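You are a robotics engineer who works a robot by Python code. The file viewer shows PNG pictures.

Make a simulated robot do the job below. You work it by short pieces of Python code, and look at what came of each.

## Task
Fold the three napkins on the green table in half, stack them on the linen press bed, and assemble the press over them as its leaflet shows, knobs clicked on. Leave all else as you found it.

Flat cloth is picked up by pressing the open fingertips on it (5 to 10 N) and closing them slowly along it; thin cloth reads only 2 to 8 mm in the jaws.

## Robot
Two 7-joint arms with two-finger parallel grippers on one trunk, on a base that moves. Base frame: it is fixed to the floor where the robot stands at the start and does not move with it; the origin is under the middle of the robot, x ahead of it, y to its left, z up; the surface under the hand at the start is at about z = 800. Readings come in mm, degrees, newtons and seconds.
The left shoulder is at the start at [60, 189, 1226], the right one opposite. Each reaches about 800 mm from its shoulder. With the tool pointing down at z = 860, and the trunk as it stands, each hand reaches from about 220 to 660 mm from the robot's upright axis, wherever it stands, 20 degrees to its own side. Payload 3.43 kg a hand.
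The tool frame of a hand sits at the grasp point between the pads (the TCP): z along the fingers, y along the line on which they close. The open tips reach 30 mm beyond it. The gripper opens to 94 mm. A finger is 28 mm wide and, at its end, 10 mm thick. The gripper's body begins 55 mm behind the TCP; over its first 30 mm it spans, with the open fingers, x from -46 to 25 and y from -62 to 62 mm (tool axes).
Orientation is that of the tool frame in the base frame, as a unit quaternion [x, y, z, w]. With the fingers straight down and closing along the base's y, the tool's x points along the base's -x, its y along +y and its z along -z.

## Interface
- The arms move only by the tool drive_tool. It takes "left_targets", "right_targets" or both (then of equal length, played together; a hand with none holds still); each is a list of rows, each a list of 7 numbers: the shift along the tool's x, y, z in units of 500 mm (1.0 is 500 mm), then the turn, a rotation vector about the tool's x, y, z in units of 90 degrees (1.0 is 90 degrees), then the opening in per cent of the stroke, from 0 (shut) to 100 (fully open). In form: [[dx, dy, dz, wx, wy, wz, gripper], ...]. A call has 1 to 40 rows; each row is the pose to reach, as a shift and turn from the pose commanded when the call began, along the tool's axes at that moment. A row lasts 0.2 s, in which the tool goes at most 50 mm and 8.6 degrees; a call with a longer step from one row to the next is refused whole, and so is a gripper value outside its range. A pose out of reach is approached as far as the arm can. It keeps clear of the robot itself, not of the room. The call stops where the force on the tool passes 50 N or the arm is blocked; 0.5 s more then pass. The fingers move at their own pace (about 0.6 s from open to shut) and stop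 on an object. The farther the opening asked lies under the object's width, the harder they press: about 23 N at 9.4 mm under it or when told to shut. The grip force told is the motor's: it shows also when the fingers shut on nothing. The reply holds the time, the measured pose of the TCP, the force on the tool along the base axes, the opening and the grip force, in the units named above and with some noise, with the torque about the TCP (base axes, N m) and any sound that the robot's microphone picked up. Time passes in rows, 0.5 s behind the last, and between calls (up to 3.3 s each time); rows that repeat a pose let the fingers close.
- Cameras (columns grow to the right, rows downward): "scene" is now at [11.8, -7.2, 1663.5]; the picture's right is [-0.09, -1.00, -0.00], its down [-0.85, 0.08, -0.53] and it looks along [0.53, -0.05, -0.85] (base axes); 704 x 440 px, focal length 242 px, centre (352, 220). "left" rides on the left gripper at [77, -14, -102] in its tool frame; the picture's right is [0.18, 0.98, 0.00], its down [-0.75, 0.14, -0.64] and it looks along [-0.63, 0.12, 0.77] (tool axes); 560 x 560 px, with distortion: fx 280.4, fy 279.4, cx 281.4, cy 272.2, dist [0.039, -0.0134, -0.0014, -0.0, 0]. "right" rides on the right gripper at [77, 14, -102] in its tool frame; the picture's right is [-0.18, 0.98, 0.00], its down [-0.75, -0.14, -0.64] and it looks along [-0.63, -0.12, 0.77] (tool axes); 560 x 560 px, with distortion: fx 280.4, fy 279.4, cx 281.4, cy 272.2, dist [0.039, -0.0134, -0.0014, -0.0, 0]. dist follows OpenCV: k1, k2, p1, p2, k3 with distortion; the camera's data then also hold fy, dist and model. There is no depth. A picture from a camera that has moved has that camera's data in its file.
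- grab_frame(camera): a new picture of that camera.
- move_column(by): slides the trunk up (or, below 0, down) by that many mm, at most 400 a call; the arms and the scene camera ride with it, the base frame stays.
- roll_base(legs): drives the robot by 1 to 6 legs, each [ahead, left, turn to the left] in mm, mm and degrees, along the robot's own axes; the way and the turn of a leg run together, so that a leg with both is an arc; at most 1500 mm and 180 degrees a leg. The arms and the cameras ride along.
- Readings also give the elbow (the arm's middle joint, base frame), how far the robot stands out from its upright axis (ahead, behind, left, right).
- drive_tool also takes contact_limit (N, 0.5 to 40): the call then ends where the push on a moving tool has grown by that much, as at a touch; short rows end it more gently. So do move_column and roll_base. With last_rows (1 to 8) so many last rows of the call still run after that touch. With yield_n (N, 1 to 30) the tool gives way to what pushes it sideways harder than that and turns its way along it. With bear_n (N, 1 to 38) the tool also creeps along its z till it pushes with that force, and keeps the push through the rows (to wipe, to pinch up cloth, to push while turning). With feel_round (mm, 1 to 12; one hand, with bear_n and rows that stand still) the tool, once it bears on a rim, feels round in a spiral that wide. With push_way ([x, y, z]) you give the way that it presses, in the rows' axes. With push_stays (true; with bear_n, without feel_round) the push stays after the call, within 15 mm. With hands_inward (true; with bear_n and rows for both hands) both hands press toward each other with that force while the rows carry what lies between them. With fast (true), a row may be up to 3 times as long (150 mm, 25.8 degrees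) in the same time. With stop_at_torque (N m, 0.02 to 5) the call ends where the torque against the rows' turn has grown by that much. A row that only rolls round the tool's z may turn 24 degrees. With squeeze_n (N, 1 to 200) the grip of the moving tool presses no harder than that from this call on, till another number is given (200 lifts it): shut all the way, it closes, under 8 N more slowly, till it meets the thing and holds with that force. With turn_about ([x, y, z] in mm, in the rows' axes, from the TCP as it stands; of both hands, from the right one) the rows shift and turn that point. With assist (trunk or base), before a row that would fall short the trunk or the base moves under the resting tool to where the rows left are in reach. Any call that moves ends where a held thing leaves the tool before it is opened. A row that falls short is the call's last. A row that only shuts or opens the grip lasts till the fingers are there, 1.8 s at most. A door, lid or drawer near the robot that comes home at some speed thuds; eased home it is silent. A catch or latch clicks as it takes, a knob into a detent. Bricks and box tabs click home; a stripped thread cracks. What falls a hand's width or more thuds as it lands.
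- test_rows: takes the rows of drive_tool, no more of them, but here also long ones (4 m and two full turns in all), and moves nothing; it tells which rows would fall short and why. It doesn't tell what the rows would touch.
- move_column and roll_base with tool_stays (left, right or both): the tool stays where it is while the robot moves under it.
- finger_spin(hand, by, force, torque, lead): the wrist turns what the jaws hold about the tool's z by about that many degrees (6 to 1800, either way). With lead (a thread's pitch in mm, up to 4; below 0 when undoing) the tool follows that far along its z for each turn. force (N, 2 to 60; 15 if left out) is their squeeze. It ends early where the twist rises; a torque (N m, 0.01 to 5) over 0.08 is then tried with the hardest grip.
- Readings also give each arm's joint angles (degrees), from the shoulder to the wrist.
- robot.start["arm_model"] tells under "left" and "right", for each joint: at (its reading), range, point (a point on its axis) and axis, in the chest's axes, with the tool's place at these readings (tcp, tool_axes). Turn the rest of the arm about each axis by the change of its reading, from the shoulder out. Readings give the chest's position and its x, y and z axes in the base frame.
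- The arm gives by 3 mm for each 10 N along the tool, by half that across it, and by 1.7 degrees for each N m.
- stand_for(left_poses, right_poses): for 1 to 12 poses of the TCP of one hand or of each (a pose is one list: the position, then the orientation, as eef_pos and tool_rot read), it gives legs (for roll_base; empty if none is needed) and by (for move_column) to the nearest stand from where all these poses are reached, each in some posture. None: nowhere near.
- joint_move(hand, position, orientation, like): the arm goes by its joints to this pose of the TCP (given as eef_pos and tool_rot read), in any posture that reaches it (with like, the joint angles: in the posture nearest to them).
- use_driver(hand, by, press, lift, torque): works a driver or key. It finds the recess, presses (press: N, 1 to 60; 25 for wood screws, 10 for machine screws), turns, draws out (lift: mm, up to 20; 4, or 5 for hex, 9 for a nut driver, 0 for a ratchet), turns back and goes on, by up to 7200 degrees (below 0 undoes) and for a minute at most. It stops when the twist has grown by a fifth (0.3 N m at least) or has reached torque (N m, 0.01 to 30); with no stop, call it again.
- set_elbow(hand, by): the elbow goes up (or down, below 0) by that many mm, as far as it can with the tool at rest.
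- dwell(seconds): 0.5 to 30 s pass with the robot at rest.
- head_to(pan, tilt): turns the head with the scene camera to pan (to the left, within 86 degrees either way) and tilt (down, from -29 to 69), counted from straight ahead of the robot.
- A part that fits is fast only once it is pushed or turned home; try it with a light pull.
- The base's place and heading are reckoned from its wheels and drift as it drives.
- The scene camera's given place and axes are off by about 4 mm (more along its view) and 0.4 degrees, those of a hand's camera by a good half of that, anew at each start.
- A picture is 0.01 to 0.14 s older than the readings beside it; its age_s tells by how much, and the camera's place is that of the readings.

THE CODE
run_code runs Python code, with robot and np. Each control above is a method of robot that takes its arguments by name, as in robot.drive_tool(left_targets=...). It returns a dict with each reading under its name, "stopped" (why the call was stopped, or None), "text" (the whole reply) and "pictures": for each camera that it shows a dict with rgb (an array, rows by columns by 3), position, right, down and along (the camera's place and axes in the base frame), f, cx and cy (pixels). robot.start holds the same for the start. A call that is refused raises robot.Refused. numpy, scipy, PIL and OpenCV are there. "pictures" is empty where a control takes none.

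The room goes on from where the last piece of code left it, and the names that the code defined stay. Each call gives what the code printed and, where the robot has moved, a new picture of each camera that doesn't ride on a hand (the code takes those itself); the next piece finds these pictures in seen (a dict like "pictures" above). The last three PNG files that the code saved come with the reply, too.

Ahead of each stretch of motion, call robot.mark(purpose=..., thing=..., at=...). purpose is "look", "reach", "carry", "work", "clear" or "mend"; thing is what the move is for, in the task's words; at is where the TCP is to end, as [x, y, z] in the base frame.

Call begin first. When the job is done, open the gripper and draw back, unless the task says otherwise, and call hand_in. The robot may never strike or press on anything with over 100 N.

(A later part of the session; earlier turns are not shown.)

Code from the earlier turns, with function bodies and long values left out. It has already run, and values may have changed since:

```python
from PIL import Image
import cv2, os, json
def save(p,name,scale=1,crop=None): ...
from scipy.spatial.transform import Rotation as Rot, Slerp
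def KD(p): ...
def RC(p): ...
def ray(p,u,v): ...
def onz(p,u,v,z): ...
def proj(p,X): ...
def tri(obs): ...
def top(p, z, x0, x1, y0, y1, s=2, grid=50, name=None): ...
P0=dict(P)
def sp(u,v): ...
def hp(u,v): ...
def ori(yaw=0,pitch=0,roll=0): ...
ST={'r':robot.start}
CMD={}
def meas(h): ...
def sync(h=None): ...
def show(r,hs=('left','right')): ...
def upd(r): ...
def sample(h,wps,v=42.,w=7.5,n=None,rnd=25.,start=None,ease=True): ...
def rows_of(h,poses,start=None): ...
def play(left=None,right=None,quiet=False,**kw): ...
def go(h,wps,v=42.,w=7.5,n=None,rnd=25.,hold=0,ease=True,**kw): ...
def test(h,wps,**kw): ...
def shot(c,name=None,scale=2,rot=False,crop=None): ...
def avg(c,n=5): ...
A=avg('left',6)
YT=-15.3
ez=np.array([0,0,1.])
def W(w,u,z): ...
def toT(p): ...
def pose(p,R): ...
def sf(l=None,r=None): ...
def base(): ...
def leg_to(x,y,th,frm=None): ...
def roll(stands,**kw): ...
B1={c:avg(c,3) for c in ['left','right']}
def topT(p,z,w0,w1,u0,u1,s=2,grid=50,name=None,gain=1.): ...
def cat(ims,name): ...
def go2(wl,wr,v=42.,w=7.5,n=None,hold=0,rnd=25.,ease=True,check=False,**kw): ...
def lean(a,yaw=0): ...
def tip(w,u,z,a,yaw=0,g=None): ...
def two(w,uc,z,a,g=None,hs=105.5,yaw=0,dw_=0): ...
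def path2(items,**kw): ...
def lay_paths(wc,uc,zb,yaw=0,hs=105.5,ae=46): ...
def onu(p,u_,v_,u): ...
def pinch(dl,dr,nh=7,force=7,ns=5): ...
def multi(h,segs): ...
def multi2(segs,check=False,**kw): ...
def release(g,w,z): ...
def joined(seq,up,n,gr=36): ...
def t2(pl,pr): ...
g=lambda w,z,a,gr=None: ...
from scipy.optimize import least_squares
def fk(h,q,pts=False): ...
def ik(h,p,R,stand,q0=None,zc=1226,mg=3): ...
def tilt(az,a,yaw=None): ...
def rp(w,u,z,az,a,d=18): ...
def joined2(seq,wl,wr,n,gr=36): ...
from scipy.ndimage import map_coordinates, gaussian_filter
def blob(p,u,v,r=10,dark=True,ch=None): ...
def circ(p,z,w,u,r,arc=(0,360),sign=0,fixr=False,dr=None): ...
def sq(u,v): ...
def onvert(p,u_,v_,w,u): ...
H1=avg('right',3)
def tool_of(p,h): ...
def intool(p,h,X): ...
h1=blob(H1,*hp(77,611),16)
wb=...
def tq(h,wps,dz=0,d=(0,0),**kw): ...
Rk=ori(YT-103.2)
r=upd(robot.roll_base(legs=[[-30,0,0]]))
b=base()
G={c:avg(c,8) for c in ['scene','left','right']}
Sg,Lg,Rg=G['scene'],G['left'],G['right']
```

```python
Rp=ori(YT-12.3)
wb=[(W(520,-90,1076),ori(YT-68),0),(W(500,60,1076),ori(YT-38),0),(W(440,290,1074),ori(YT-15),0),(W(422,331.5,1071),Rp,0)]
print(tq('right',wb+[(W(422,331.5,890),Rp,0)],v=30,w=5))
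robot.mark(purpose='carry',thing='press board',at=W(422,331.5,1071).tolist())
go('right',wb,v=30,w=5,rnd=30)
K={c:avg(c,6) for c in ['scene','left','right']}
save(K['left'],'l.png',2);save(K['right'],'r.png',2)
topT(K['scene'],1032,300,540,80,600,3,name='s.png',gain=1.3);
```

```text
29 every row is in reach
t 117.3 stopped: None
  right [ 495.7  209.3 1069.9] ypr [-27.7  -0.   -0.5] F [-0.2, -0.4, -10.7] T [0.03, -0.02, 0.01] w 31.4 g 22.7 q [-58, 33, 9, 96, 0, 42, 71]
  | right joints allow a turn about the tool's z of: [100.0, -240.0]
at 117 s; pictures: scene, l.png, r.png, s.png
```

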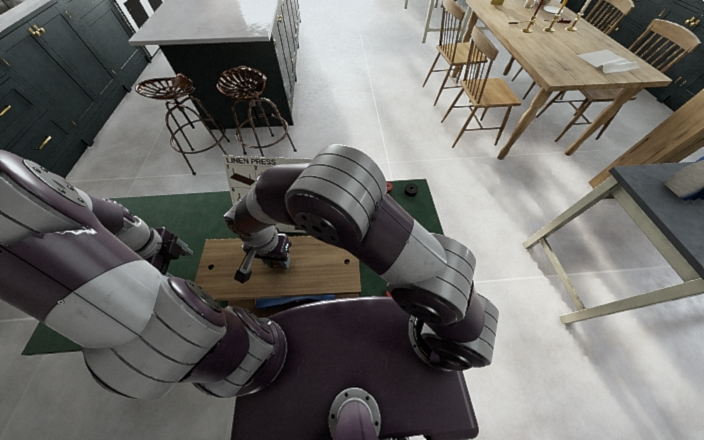

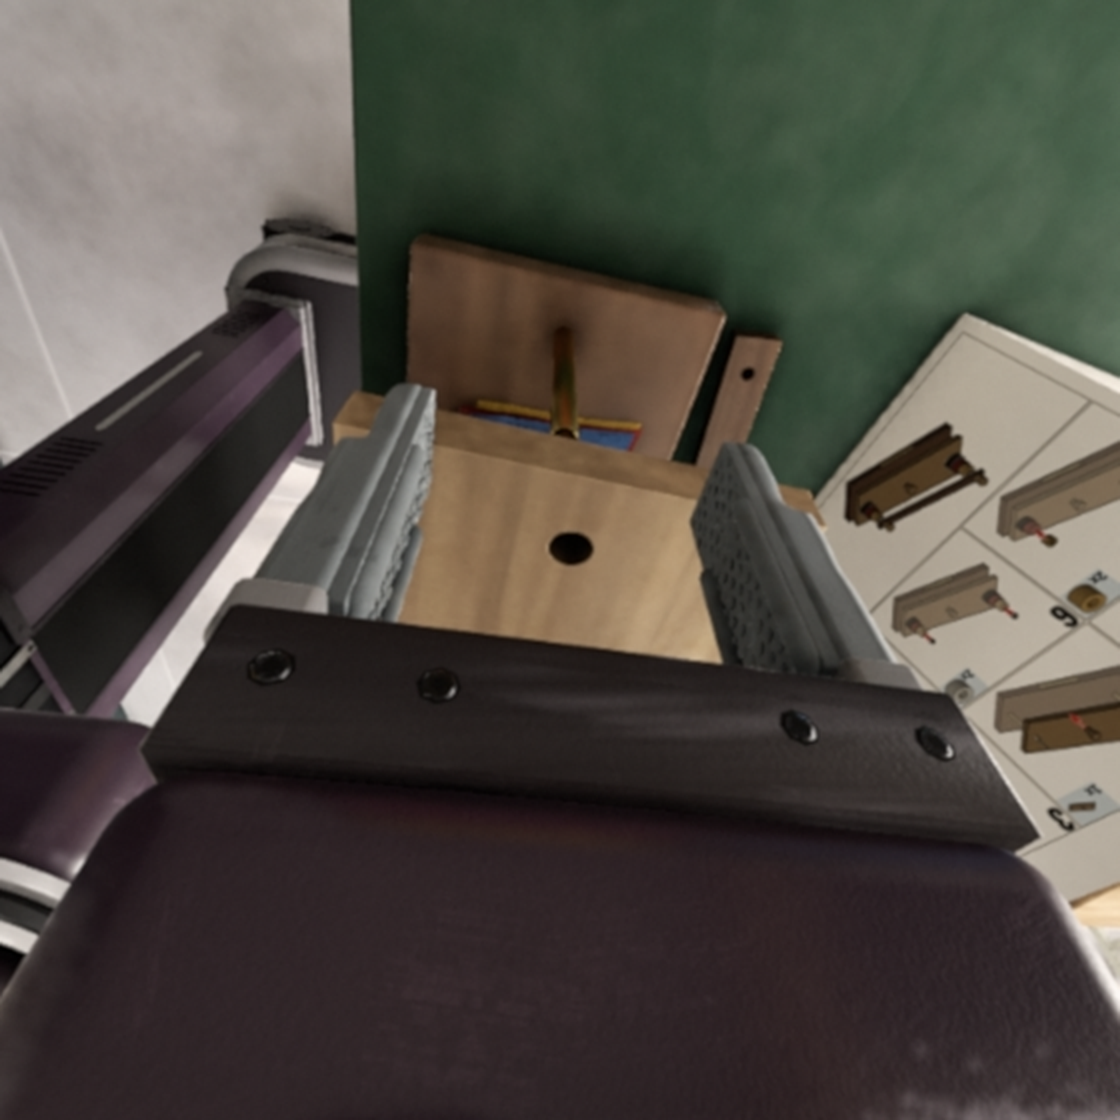

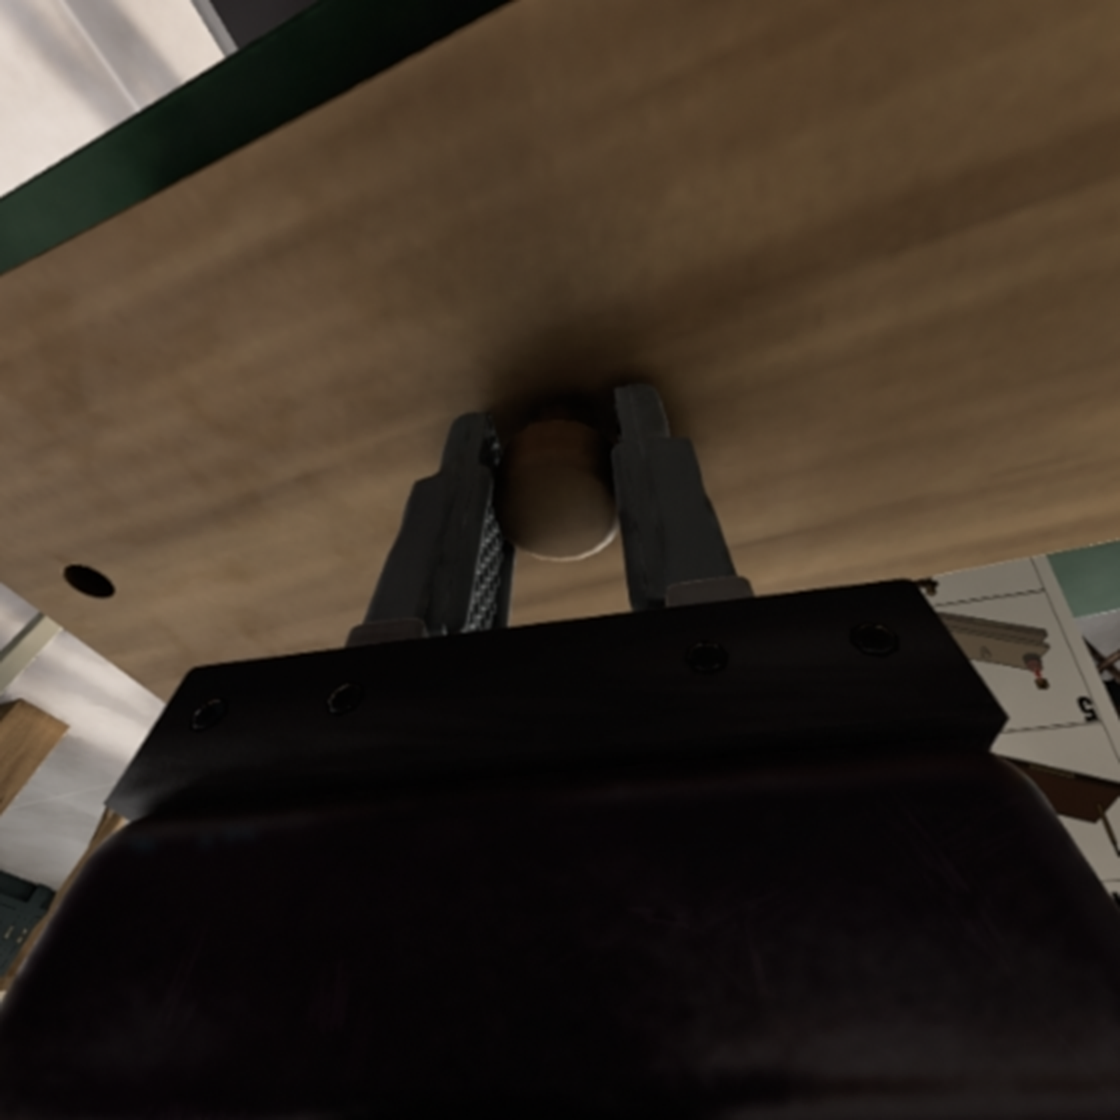

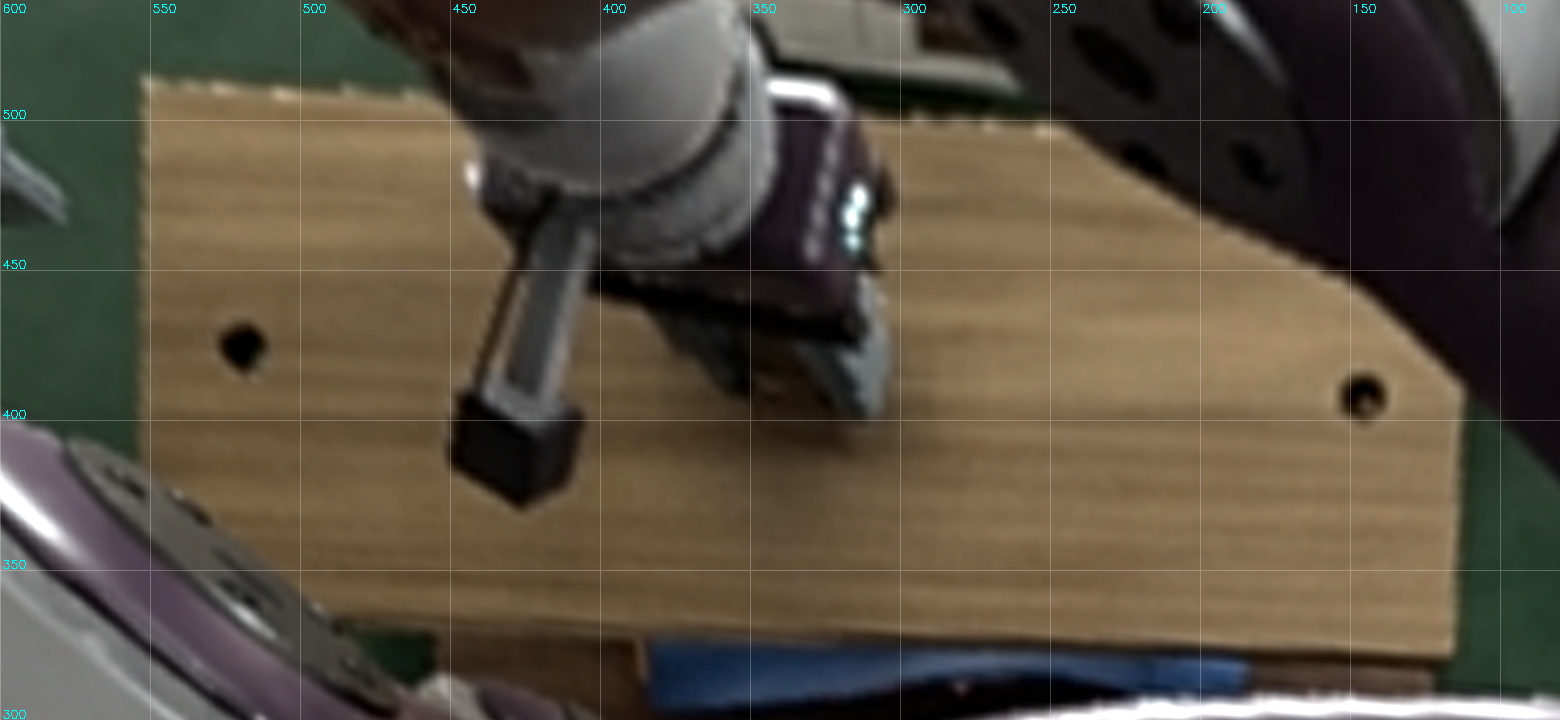

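```python
Sk,Lk,Rk_=K['scene'],K['left'],K['right']
pL=blob(Lg,*hp(571,484),7,dark=False)
pS=proj(Sg,W(419.5,518.5,1000))[0]
print('pinL',toT(tri([(Lg,*pL),(Sg,*pS)])[0]),toT(onz(Lg,*pL,1000)))
hL=blob(Lk,*hp(571,548),14);hSL=blob(Sk,*proj(Sk,W(424.5,519,1032))[0],5);hSR=circ(Sk,1035,407,146,8,sign=1,fixr=True)
print('holeL',toT(tri([(Lk,*hL),(Sk,*hSL)])[0]),[toT(onz(Lk,*hL,z)) for z in (1030,1035,1040)],[toT(onz(Sk,*hSL,z)) for z in (1030,1035,1040)])
print('holeR',hSR)
# drift of fixed things between the two pairs of pictures
b0=blob(Lg,*hp(750,372),7);b1=blob(Lk,*hp(747,373),7)
print('bar hole',toT(onz(Lg,*b0,813)),toT(onz(Lk,*b1,813)))
def shift(p,q,box):
    f=lambda x: cv2.cvtColor(np.array(x['rgb']),cv2.COLOR_RGB2GRAY)[box[1]:box[3],box[0]:box[2]].astype(np.float32)
    Wm=np.eye(2,3,dtype=np.float32);cv2.findTransformECC(f(p),f(q),Wm,cv2.MOTION_TRANSLATION);return Wm[:,2]
for box,z in [((180,60,300,140),300),((480,60,600,150),300),((20,320,80,370),797)]:
    s=shift(Sg,Sk,box);c=np.array([(box[0]+box[2])/2,(box[1]+box[3])/2]);print(np.round(s,2).tolist(),np.round(proj(Sk,onz(Sg,*c,z))[0]-c,2).tolist())
hr=blob(Rk_,*hp(89,581),16)
print('right hole by right cam',[toT(onz(Rk_,*hr,z)) for z in (1029,1032,1035)])
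```

```text
pinL [ 420.7  517.6 1001.4] [ 422.6  516.  1000. ]
holeL [ 422.9  515.3 1038.7] [array([ 426. ,  507.3, 1030. ]), array([ 425.1,  511.5, 1035. ]), array([ 424.2,  515.7, 1040. ])] [array([ 425.1,  520.3, 1030. ]), array([ 422.9,  517.4, 1035. ]), array([ 420.8,  514.5, 1040. ])]
holeR [405.8 145.7   8. ]
bar hole [557.1 511.3 813. ] [556.7 511.3 813. ]
[-0.20000000298023224, -0.5199999809265137] [-0.13, -0.47]
[0.75, -3.1600000858306885] [-0.03, 0.23]
[-0.27000001072883606, 0.2199999988079071] [-0.42, 0.29]
right hole by right cam [array([ 413.9,  157. , 1029. ]), array([ 412.6,  161.3, 1032. ]), array([ 411.3,  165.7, 1035. ])]
at 117 s; pictures: none, as the robot has not moved
```

```python
def edge_pts(p,a,b,n=25,wd=6):
    g=gaussian_filter(np.sqrt(np.array(p['rgb'],float)),(.7,.7,0));a=np.array(a,float);b=np.array(b,float)
    d=(b-a)/np.linalg.norm(b-a);nr=np.array([-d[1],d[0]]);out=[]
    s=np.arange(-wd,wd+.01,.1)
    for t in np.linspace(0,1,n):
        c=a+(b-a)*t;q=c+s[:,None]*nr
        v=np.stack([map_coordinates(g[...,k],[q[:,1],q[:,0]],order=3,mode='nearest') for k in range(3)],1)
        gr=np.linalg.norm(np.gradient(v,axis=0),axis=1);out.append(q[np.argmax(gr)])
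    return np.array(out)
def fitboard(p,E,hole,x0,prior):
    # board axes: x along its length (near hole at -185), y across, origin mid top
    def T(x): return np.array(x[:3]),Rot.from_rotvec(x[3:6])*x0[1]
    def res(x):
        c,R=T(x);c=c+x0[0];nz=R.apply([0,0,1.]);out=[]
        def inb(q):
            o,d=ray(p,*q);return R.inv().apply(o+d*((c-o)@nz)/(d@nz)-c)
        for pts,ax,val in E: out+=[(inb(q)[ax]-val)/np.sqrt(len(pts)/4) for q in pts]
        hh=inb(hole);out+=[2*(hh[0]+185),2*hh[1]]
        return np.r_[out,prior(c,R)]
    s=least_squares(res,np.zeros(6));c,R=T(s.x);return c+x0[0],R,np.abs(s.fun).max()
cs=[toT(onz(G0R,*hp(*q),817.5)) for G0R in [] for q in []]
out={}
for nm,p,E,hole in [('rest',H1,[((20,272),(450,13)),((860,576),(1100,515)),((15,640),(140,712))],h1),('now',Rk_,[((20,263),(490,12)),((940,566),(1100,544)),((15,600),(150,690))],hr)]:
    pts=[edge_pts(p,hp(*a),hp(*b)) for a,b in E]
    t,R=tool_of(p,'right')
    def plane(q,z=37.):
        o,d=ray(p,*q);o=R.inv().apply(o-t);d=R.inv().apply(d);return o+d*(z-o[2])/d[2]
    ls=[]
    for P_ in pts:
        Q=np.array([plane(q)[:2] for q in P_]);m=Q.mean(0);v=np.linalg.svd(Q-m)[2];ls.append((m,v[0]*np.sign(v[0][np.argmax(abs(v[0]))]),np.std((Q-m)@v[1])))
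    print(nm,'edge angles',[round(float(np.degrees(np.arctan2(l[1][0],l[1][1]))),2) for l in ls],'rms',[round(float(l[2]),2) for l in ls],'hole',plane(hole),'width',abs(np.cross(np.r_[ls[0][1],0],np.r_[ls[1][0]-ls[0][0],0])[2]).round(1))
    out[nm]=pts
for z in (1014,1018,1022): print(z,np.linalg.norm(onz(Lk,*hp(357,392),z)-onz(Lk,*hp(811,490),z)).round(1),toT(onz(Lk,*hp(357,392),z)),toT(onz(Lk,*hp(811,490),z)))
```

```text
rest edge angles [12.21, 17.99, 101.95] rms [0.03, 2.4, 0.09] hole [ -36.1 -181.5   37. ] width 172.4
now edge angles [10.55, 4.31, 97.66] rms [0.06, 0.3, 0.12] hole [ -23.9 -167.1   37. ] width 179.1
1014 176.6 [ 340.9  550.6 1014. ] [ 517.2  541.9 1014. ]
1018 172.8 [ 342.   552.7 1018. ] [ 514.6  544.2 1018. ]
1022 169.0 [ 343.2  554.8 1022. ] [ 512.   546.5 1022. ]
at 117 s; pictures: none, as the robot has not moved
```

```python
def solve_tilt(p,pts,hole,use=(0,1,2)):
    t,R=tool_of(p,'right')
    def geo(x):
        Rt=Rot.from_rotvec([np.radians(x[0]),np.radians(x[1]),0]);nz=Rt.apply([0,0,1.]);c=Rt.apply([0,0,37.5])
        def plane(q):
            o,d=ray(p,*q);o=R.inv().apply(o-t);d=R.inv().apply(d);return Rt.inv().apply(o+d*((c-o)@nz)/(d@nz)-c)
        ls=[]
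        for P_ in pts:
            Q=np.array([plane(q)[:2] for q in P_]);m=Q.mean(0);v=np.linalg.svd(Q-m)[2];ls.append((m,v[0]*np.sign(v[0][np.argmax(abs(v[0]))])))
        an=[np.degrees(np.arctan2(l[1][0],l[1][1])) for l in ls];hh=plane(hole)
        n0=np.array([ls[0][1][1],-ls[0][1][0]])
        return an,hh,(ls[0][0]-hh[:2])@n0,(hh[:2]-ls[1][0])@n0,nz
    return geo
g_=solve_tilt(Rk_,out['now'],hr)
for x in [(0,0),(1,0),(2,0),(-1,0),(-2,0),(-3,0),(0,2),(0,-2)]:
    an,hh,a,b,nz=g_(x);print(x,np.round(an,2).tolist(),hh[:2],round(np.linalg.norm(hh[:2]),1),round(a,1),round(b,1))
g0=solve_tilt(H1,out['rest'],h1);an,hh,a,b,nz=g0((0,0));print('rest',an,hh,a,b)
s=least_squares(lambda x:(lambda an,hh,a,b,nz:[an[0]-an[1],an[2]-an[0]-89.7,(np.linalg.norm(hh[:2])-181.5)/2,(a-b)/3])(*g_(x)),[0,0.])
an,hh,a,b,nz=g_(s.x);print(s.x,s.fun,an,hh,a,b)
print('up normal in table axes',(-toT(tool_of(Rk_,'right')[1].apply(nz))*57.3))
```

```text
(0, 0) [10.55, 4.31, 97.66] [ -24.3 -167.8] 169.5 77.7 102.1
(1, 0) [10.63, 3.18, 97.46] [ -22.2 -163.4] 164.9 76.1 106.8
(2, 0) [10.71, 2.05, 97.26] [ -20.2 -159.3] 160.6 74.5 111.5
(-1, 0) [10.47, 5.43, 97.88] [ -26.5 -172.3] 174.4 79.4 97.4
(-2, 0) [10.39, 6.55, 98.11] [ -28.8 -177.2] 179.5 81.1 92.7
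(-3, 0) [10.3, 7.66, 98.37] [ -31.2 -182.3] 185.0 83.0 88.1
(0, 2) [10.53, 4.49, 94.49] [ -26.3 -168.9] 170.9 78.0 104.7
(0, -2) [10.59, 4.15, 100.78] [ -22.4 -166.7] 168.2 77.5 99.8
rest [np.float64(12.213833260910324), np.float64(17.9910069098394), np.float64(101.95330367536691)] [ -36.5 -182.2    0. ] 83.57634687644318 89.43272044715896
[-3.2 -1.1] [ 2.6  0.4  1.8 -1. ] [np.float64(10.270695844162915), np.float64(7.693041505886091), np.float64(100.33353186897149)] [ -30.4 -182.6    0. ] 83.2213117947507 86.1787620024178
up normal in table axes [-1.7 -2.5 57.2]
at 117 s; pictures: none, as the robot has not moved
```

```python
def about(h,c,rotT,shiftT):
    """pose of hand h after turning by rotT (deg about w,u,z) round point c and shifting (table axes)"""
    p,R=CMD[h];Q=Rot.from_rotvec(W(*np.radians(rotT)))
    return c+Q.apply(p-c)+W(*shiftT),Q*R
p1,R1_=about('right',W(416,331,1024)+W(5,0,0),(-2.2,1.0,1.5),(2.6,2.0,0))
robot.mark(purpose='carry',thing='press board',at=(p1-178*ez).tolist())
play(right=[(p1,R1_,0)]+[(p1-ez*d,R1_,0) for d in (4,12,22,32,42)],contact_limit=6)
K={c:avg(c,6) for c in ['scene','left','right']}
save(K['left'],'l.png',5,(160,150,420,330));save(K['right'],'r.png',10,(0,250,110,350))
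topT(K['scene'],995,300,540,80,600,3,name='s.png',gain=1.3);
```

```text
t 119.6 stopped: None
  right [ 500.4  212.  1027.1] ypr [-26.1  -0.8  -2.7] F [-0.3, 0.0, -10.7] T [0.0, -0.06, 0.01] w 31.4 g 23.3 q [-58, 40, 10, 92, 0, 41, 69]
  | right joints allow a turn about the tool's z of: [100.0, -240.0]
at 120 s; pictures: scene, l.png, r.png, s.png
```

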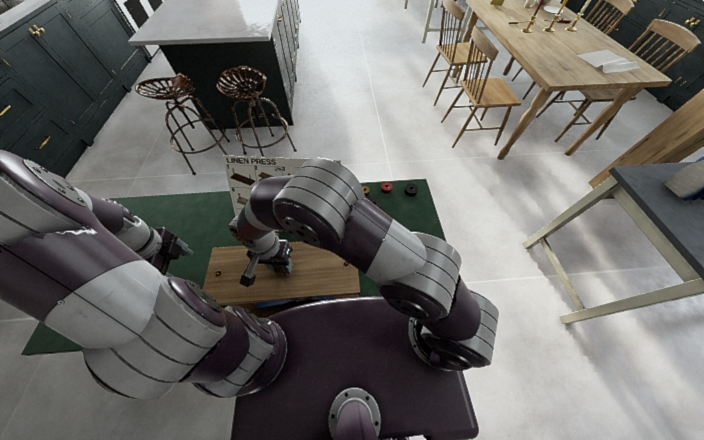

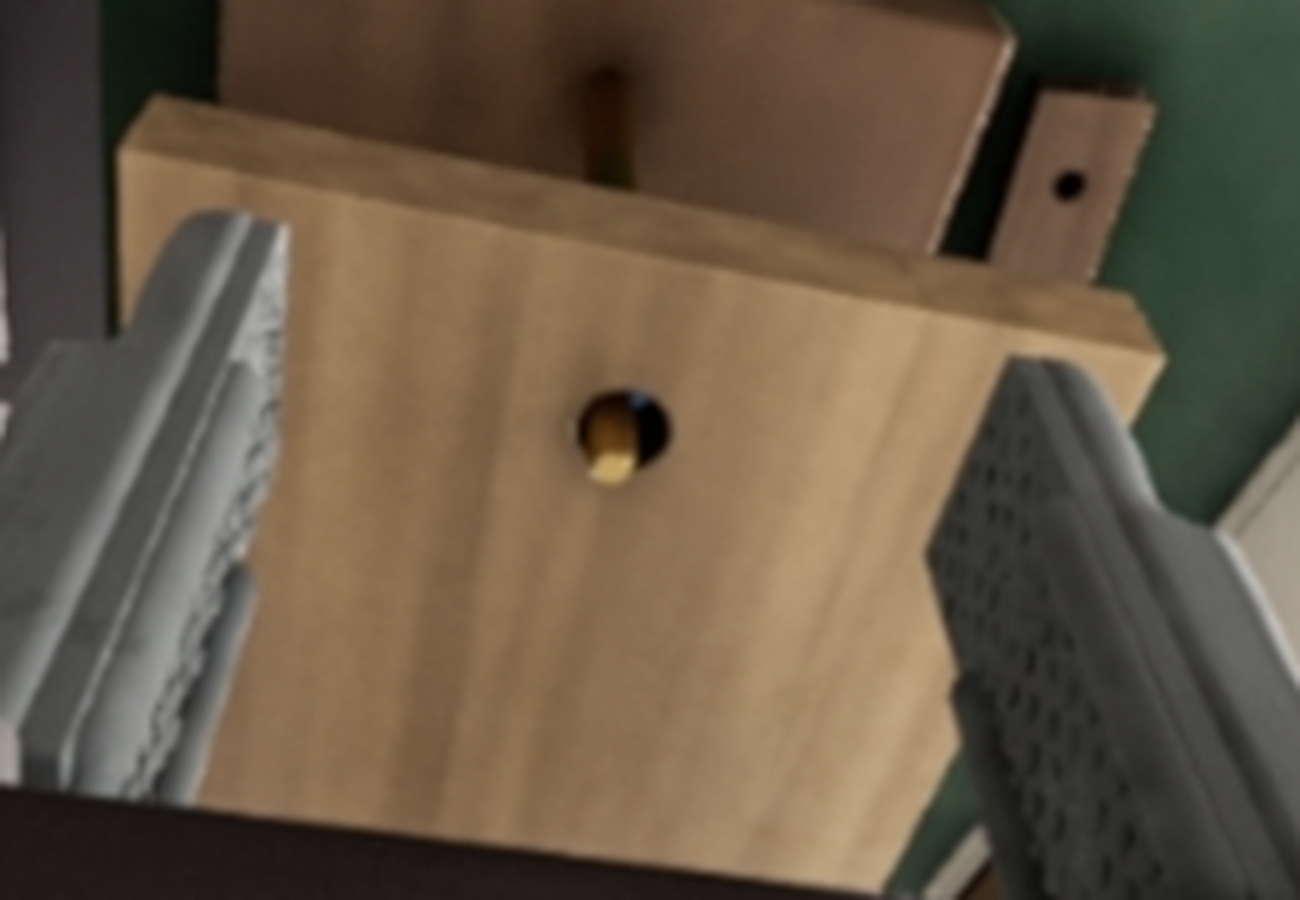

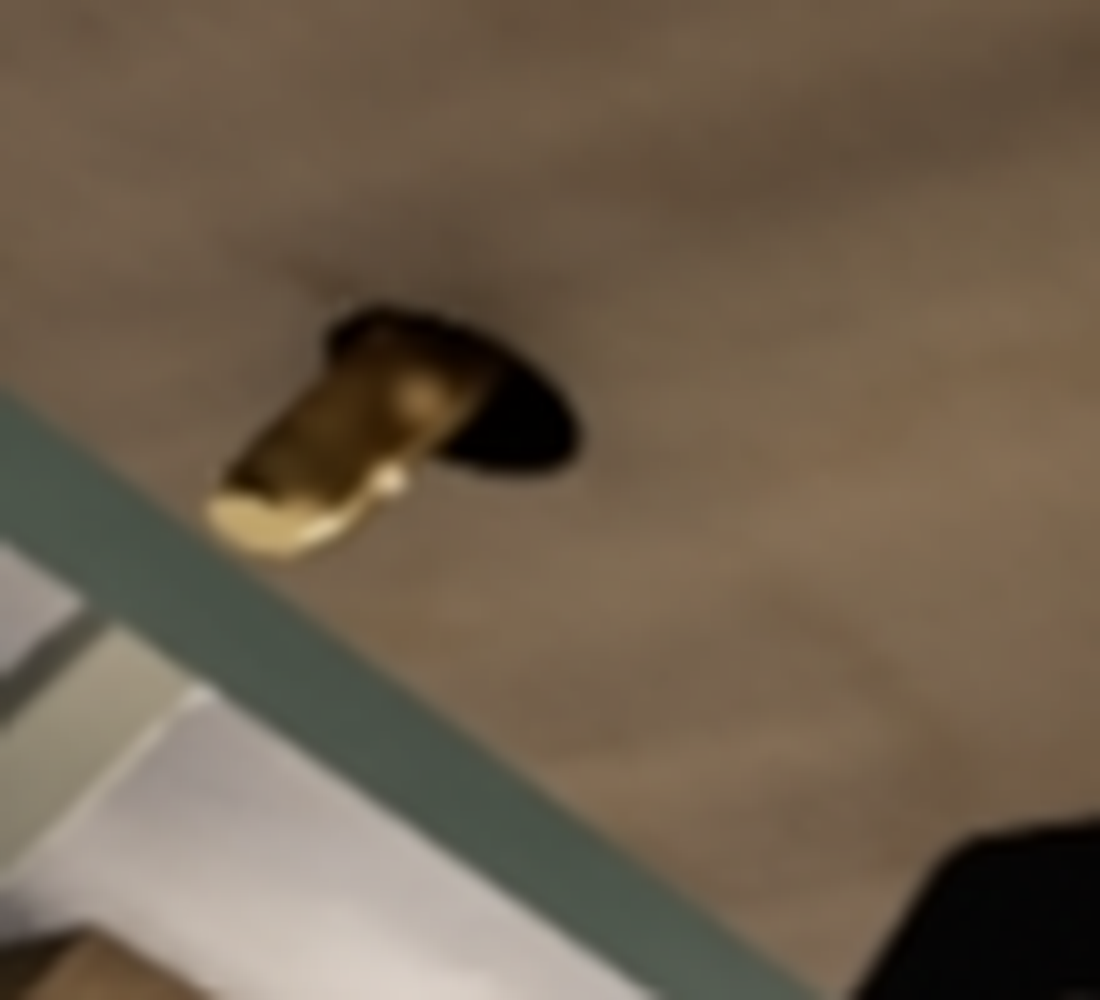

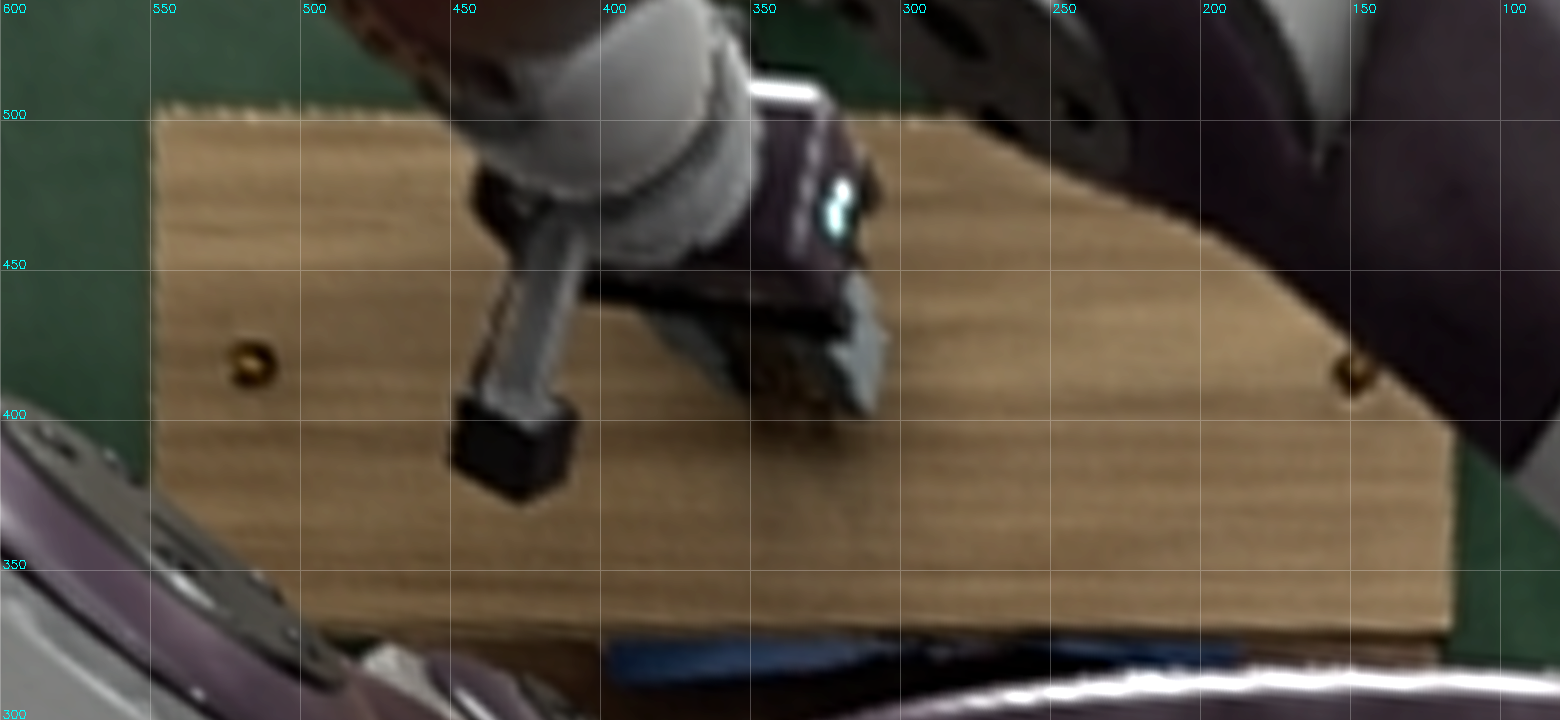

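```python
p2,R2=CMD['right'];p2=p2+W(-2,-0.4,0)
r=play(right=[(p2-ez*d,R2,0) for d in (2,7,12,17,22,27)],contact_limit=7)
if not r['stopped']:
    r=go('right',[(p2-ez*112,R2,0)],v=17)
    if not r['stopped'] and r['right_ft_force'][2]<-6:
        p3=CMD['right'][0]
        r=play(right=[(p3-ez*d,R2,0) for d in np.arange(4,45,4)],contact_limit=9)
K={c:avg(c,3) for c in ['scene','left','right']}
save(K['left'],'l.png',5,(160,100,420,330));save(K['right'],'r.png',2)
```

```text
t 121.2 stopped: None
  right [ 498.3  212.  1000.2] ypr [-26.3  -0.8  -2.5] F [-0.3, 0.1, -11.0] T [-0.02, -0.06, 0.01] w 31.4 g 22.9 q [-58, 42, 12, 91, 0, 37, 70]
  | right joints allow a turn about the tool's z of: [100.0, -240.0]
t 122.7 stopped: None
  right [498.1 211.4 915.8] ypr [-26.3  -0.8  -2.5] F [0.1, -0.2, -10.8] T [0.06, -0.03, 0.01] w 31.4 g 22.8 q [-58, 53, 15, 86, 0, 29, 70]
  | right joints allow a turn about the tool's z of: [100.0, -240.0]
t 124.8 stopped: stopped in row 8 (right hand): the force on the tool changed by as much as was asked; the commanded pose now lies on the row's line, as far along as the tool got
  right [498.4 211.4 894. ] ypr [-26.3  -0.8  -3. ] F [-0.1, -0.2, -8.6] T [0.06, -0.05, 0.06] w 31.4 g 22.7 q [-58, 56, 16, 83, -1, 28, 70]
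  | right joints allow a turn about the tool's z of: [100.0, -240.0]
  | stopped in row 8 (right hand): the force on the tool changed by as much as was asked; the commanded pose now lies on the row's line, as far along as the tool got
at 125 s; pictures: scene, l.png, r.png
```

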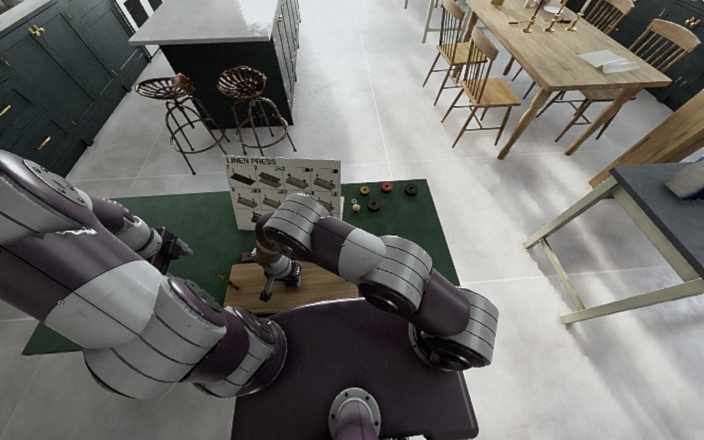

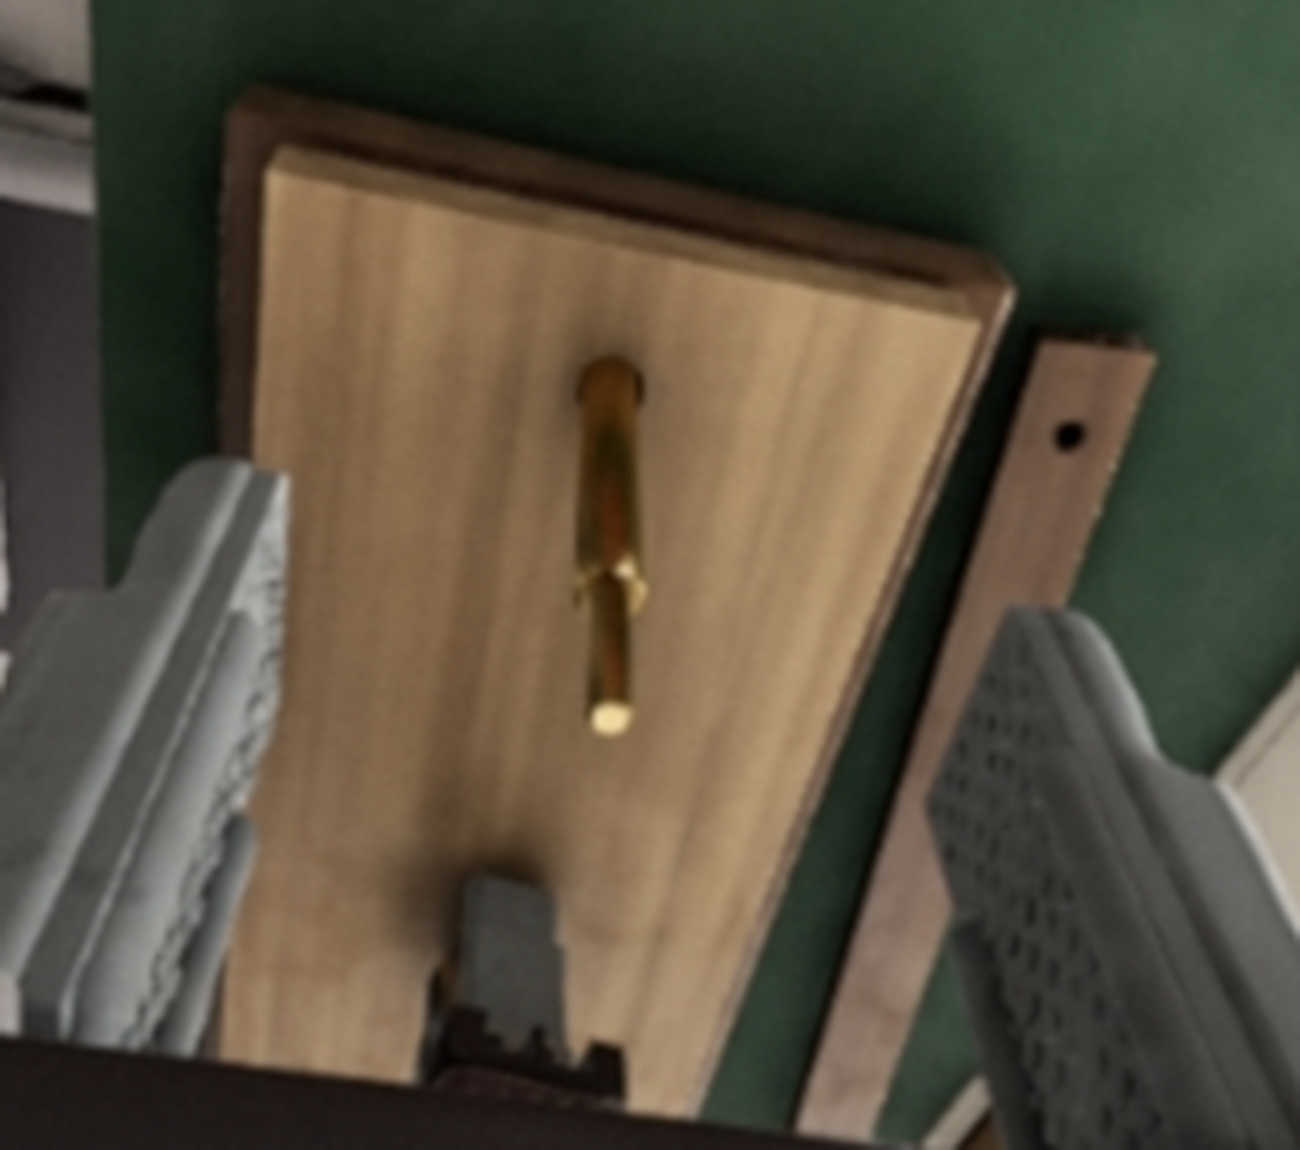

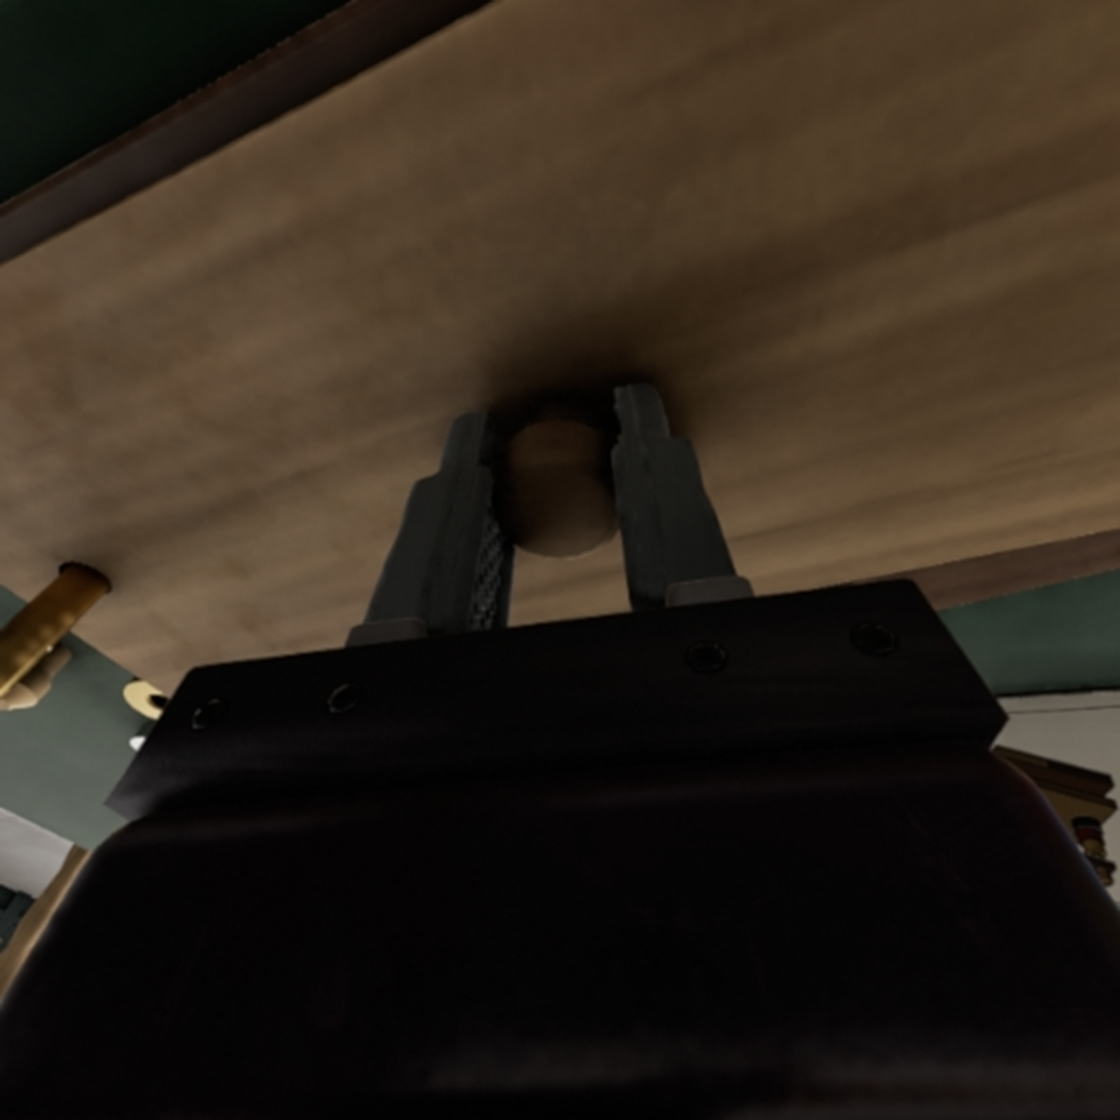

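```python
# heights from the early close pictures (same base place)
for nm,p,(w0,u0),r in [('red1 L',P0['left'],(372,2),26),('red1 R',P0['right'],(372,2),26),('red1 B',B1['right'],(372,2),26)]:
    print(nm,[(z,circ(p,z,*toT(onz(p,*{'red1 L':hp(160,52),'red1 R':hp(889,262),'red1 B':hp(482,421)}[nm],z))[:2],r).round(1).tolist()) for z in (815,825)])
save(A,'l.png',9,(0,40,150,130))
Image.open('l.png').rotate(180).save('l.png')
cat([topT(Sg,820,330,900,-200,150,1.6,gain=1.4),topT(K['scene'],820,330,900,-200,150,1.6,gain=1.4)],'t.png')
save(B1['right'],'r.png',5,(200,100,560,330))
```

```text
red1 L [(815, [368.4, 4.5, 25.9]), (825, [366.2, 9.3, 24.8])]
red1 R [(815, [373.6, 1.8, 25.5]), (825, [371.5, -3.6, 24.6])]
red1 B [(815, [372.3, 0.3, 25.5]), (825, [373.8, 5.6, 24.7])]
at 125 s; pictures: l.png, t.png, r.png
```

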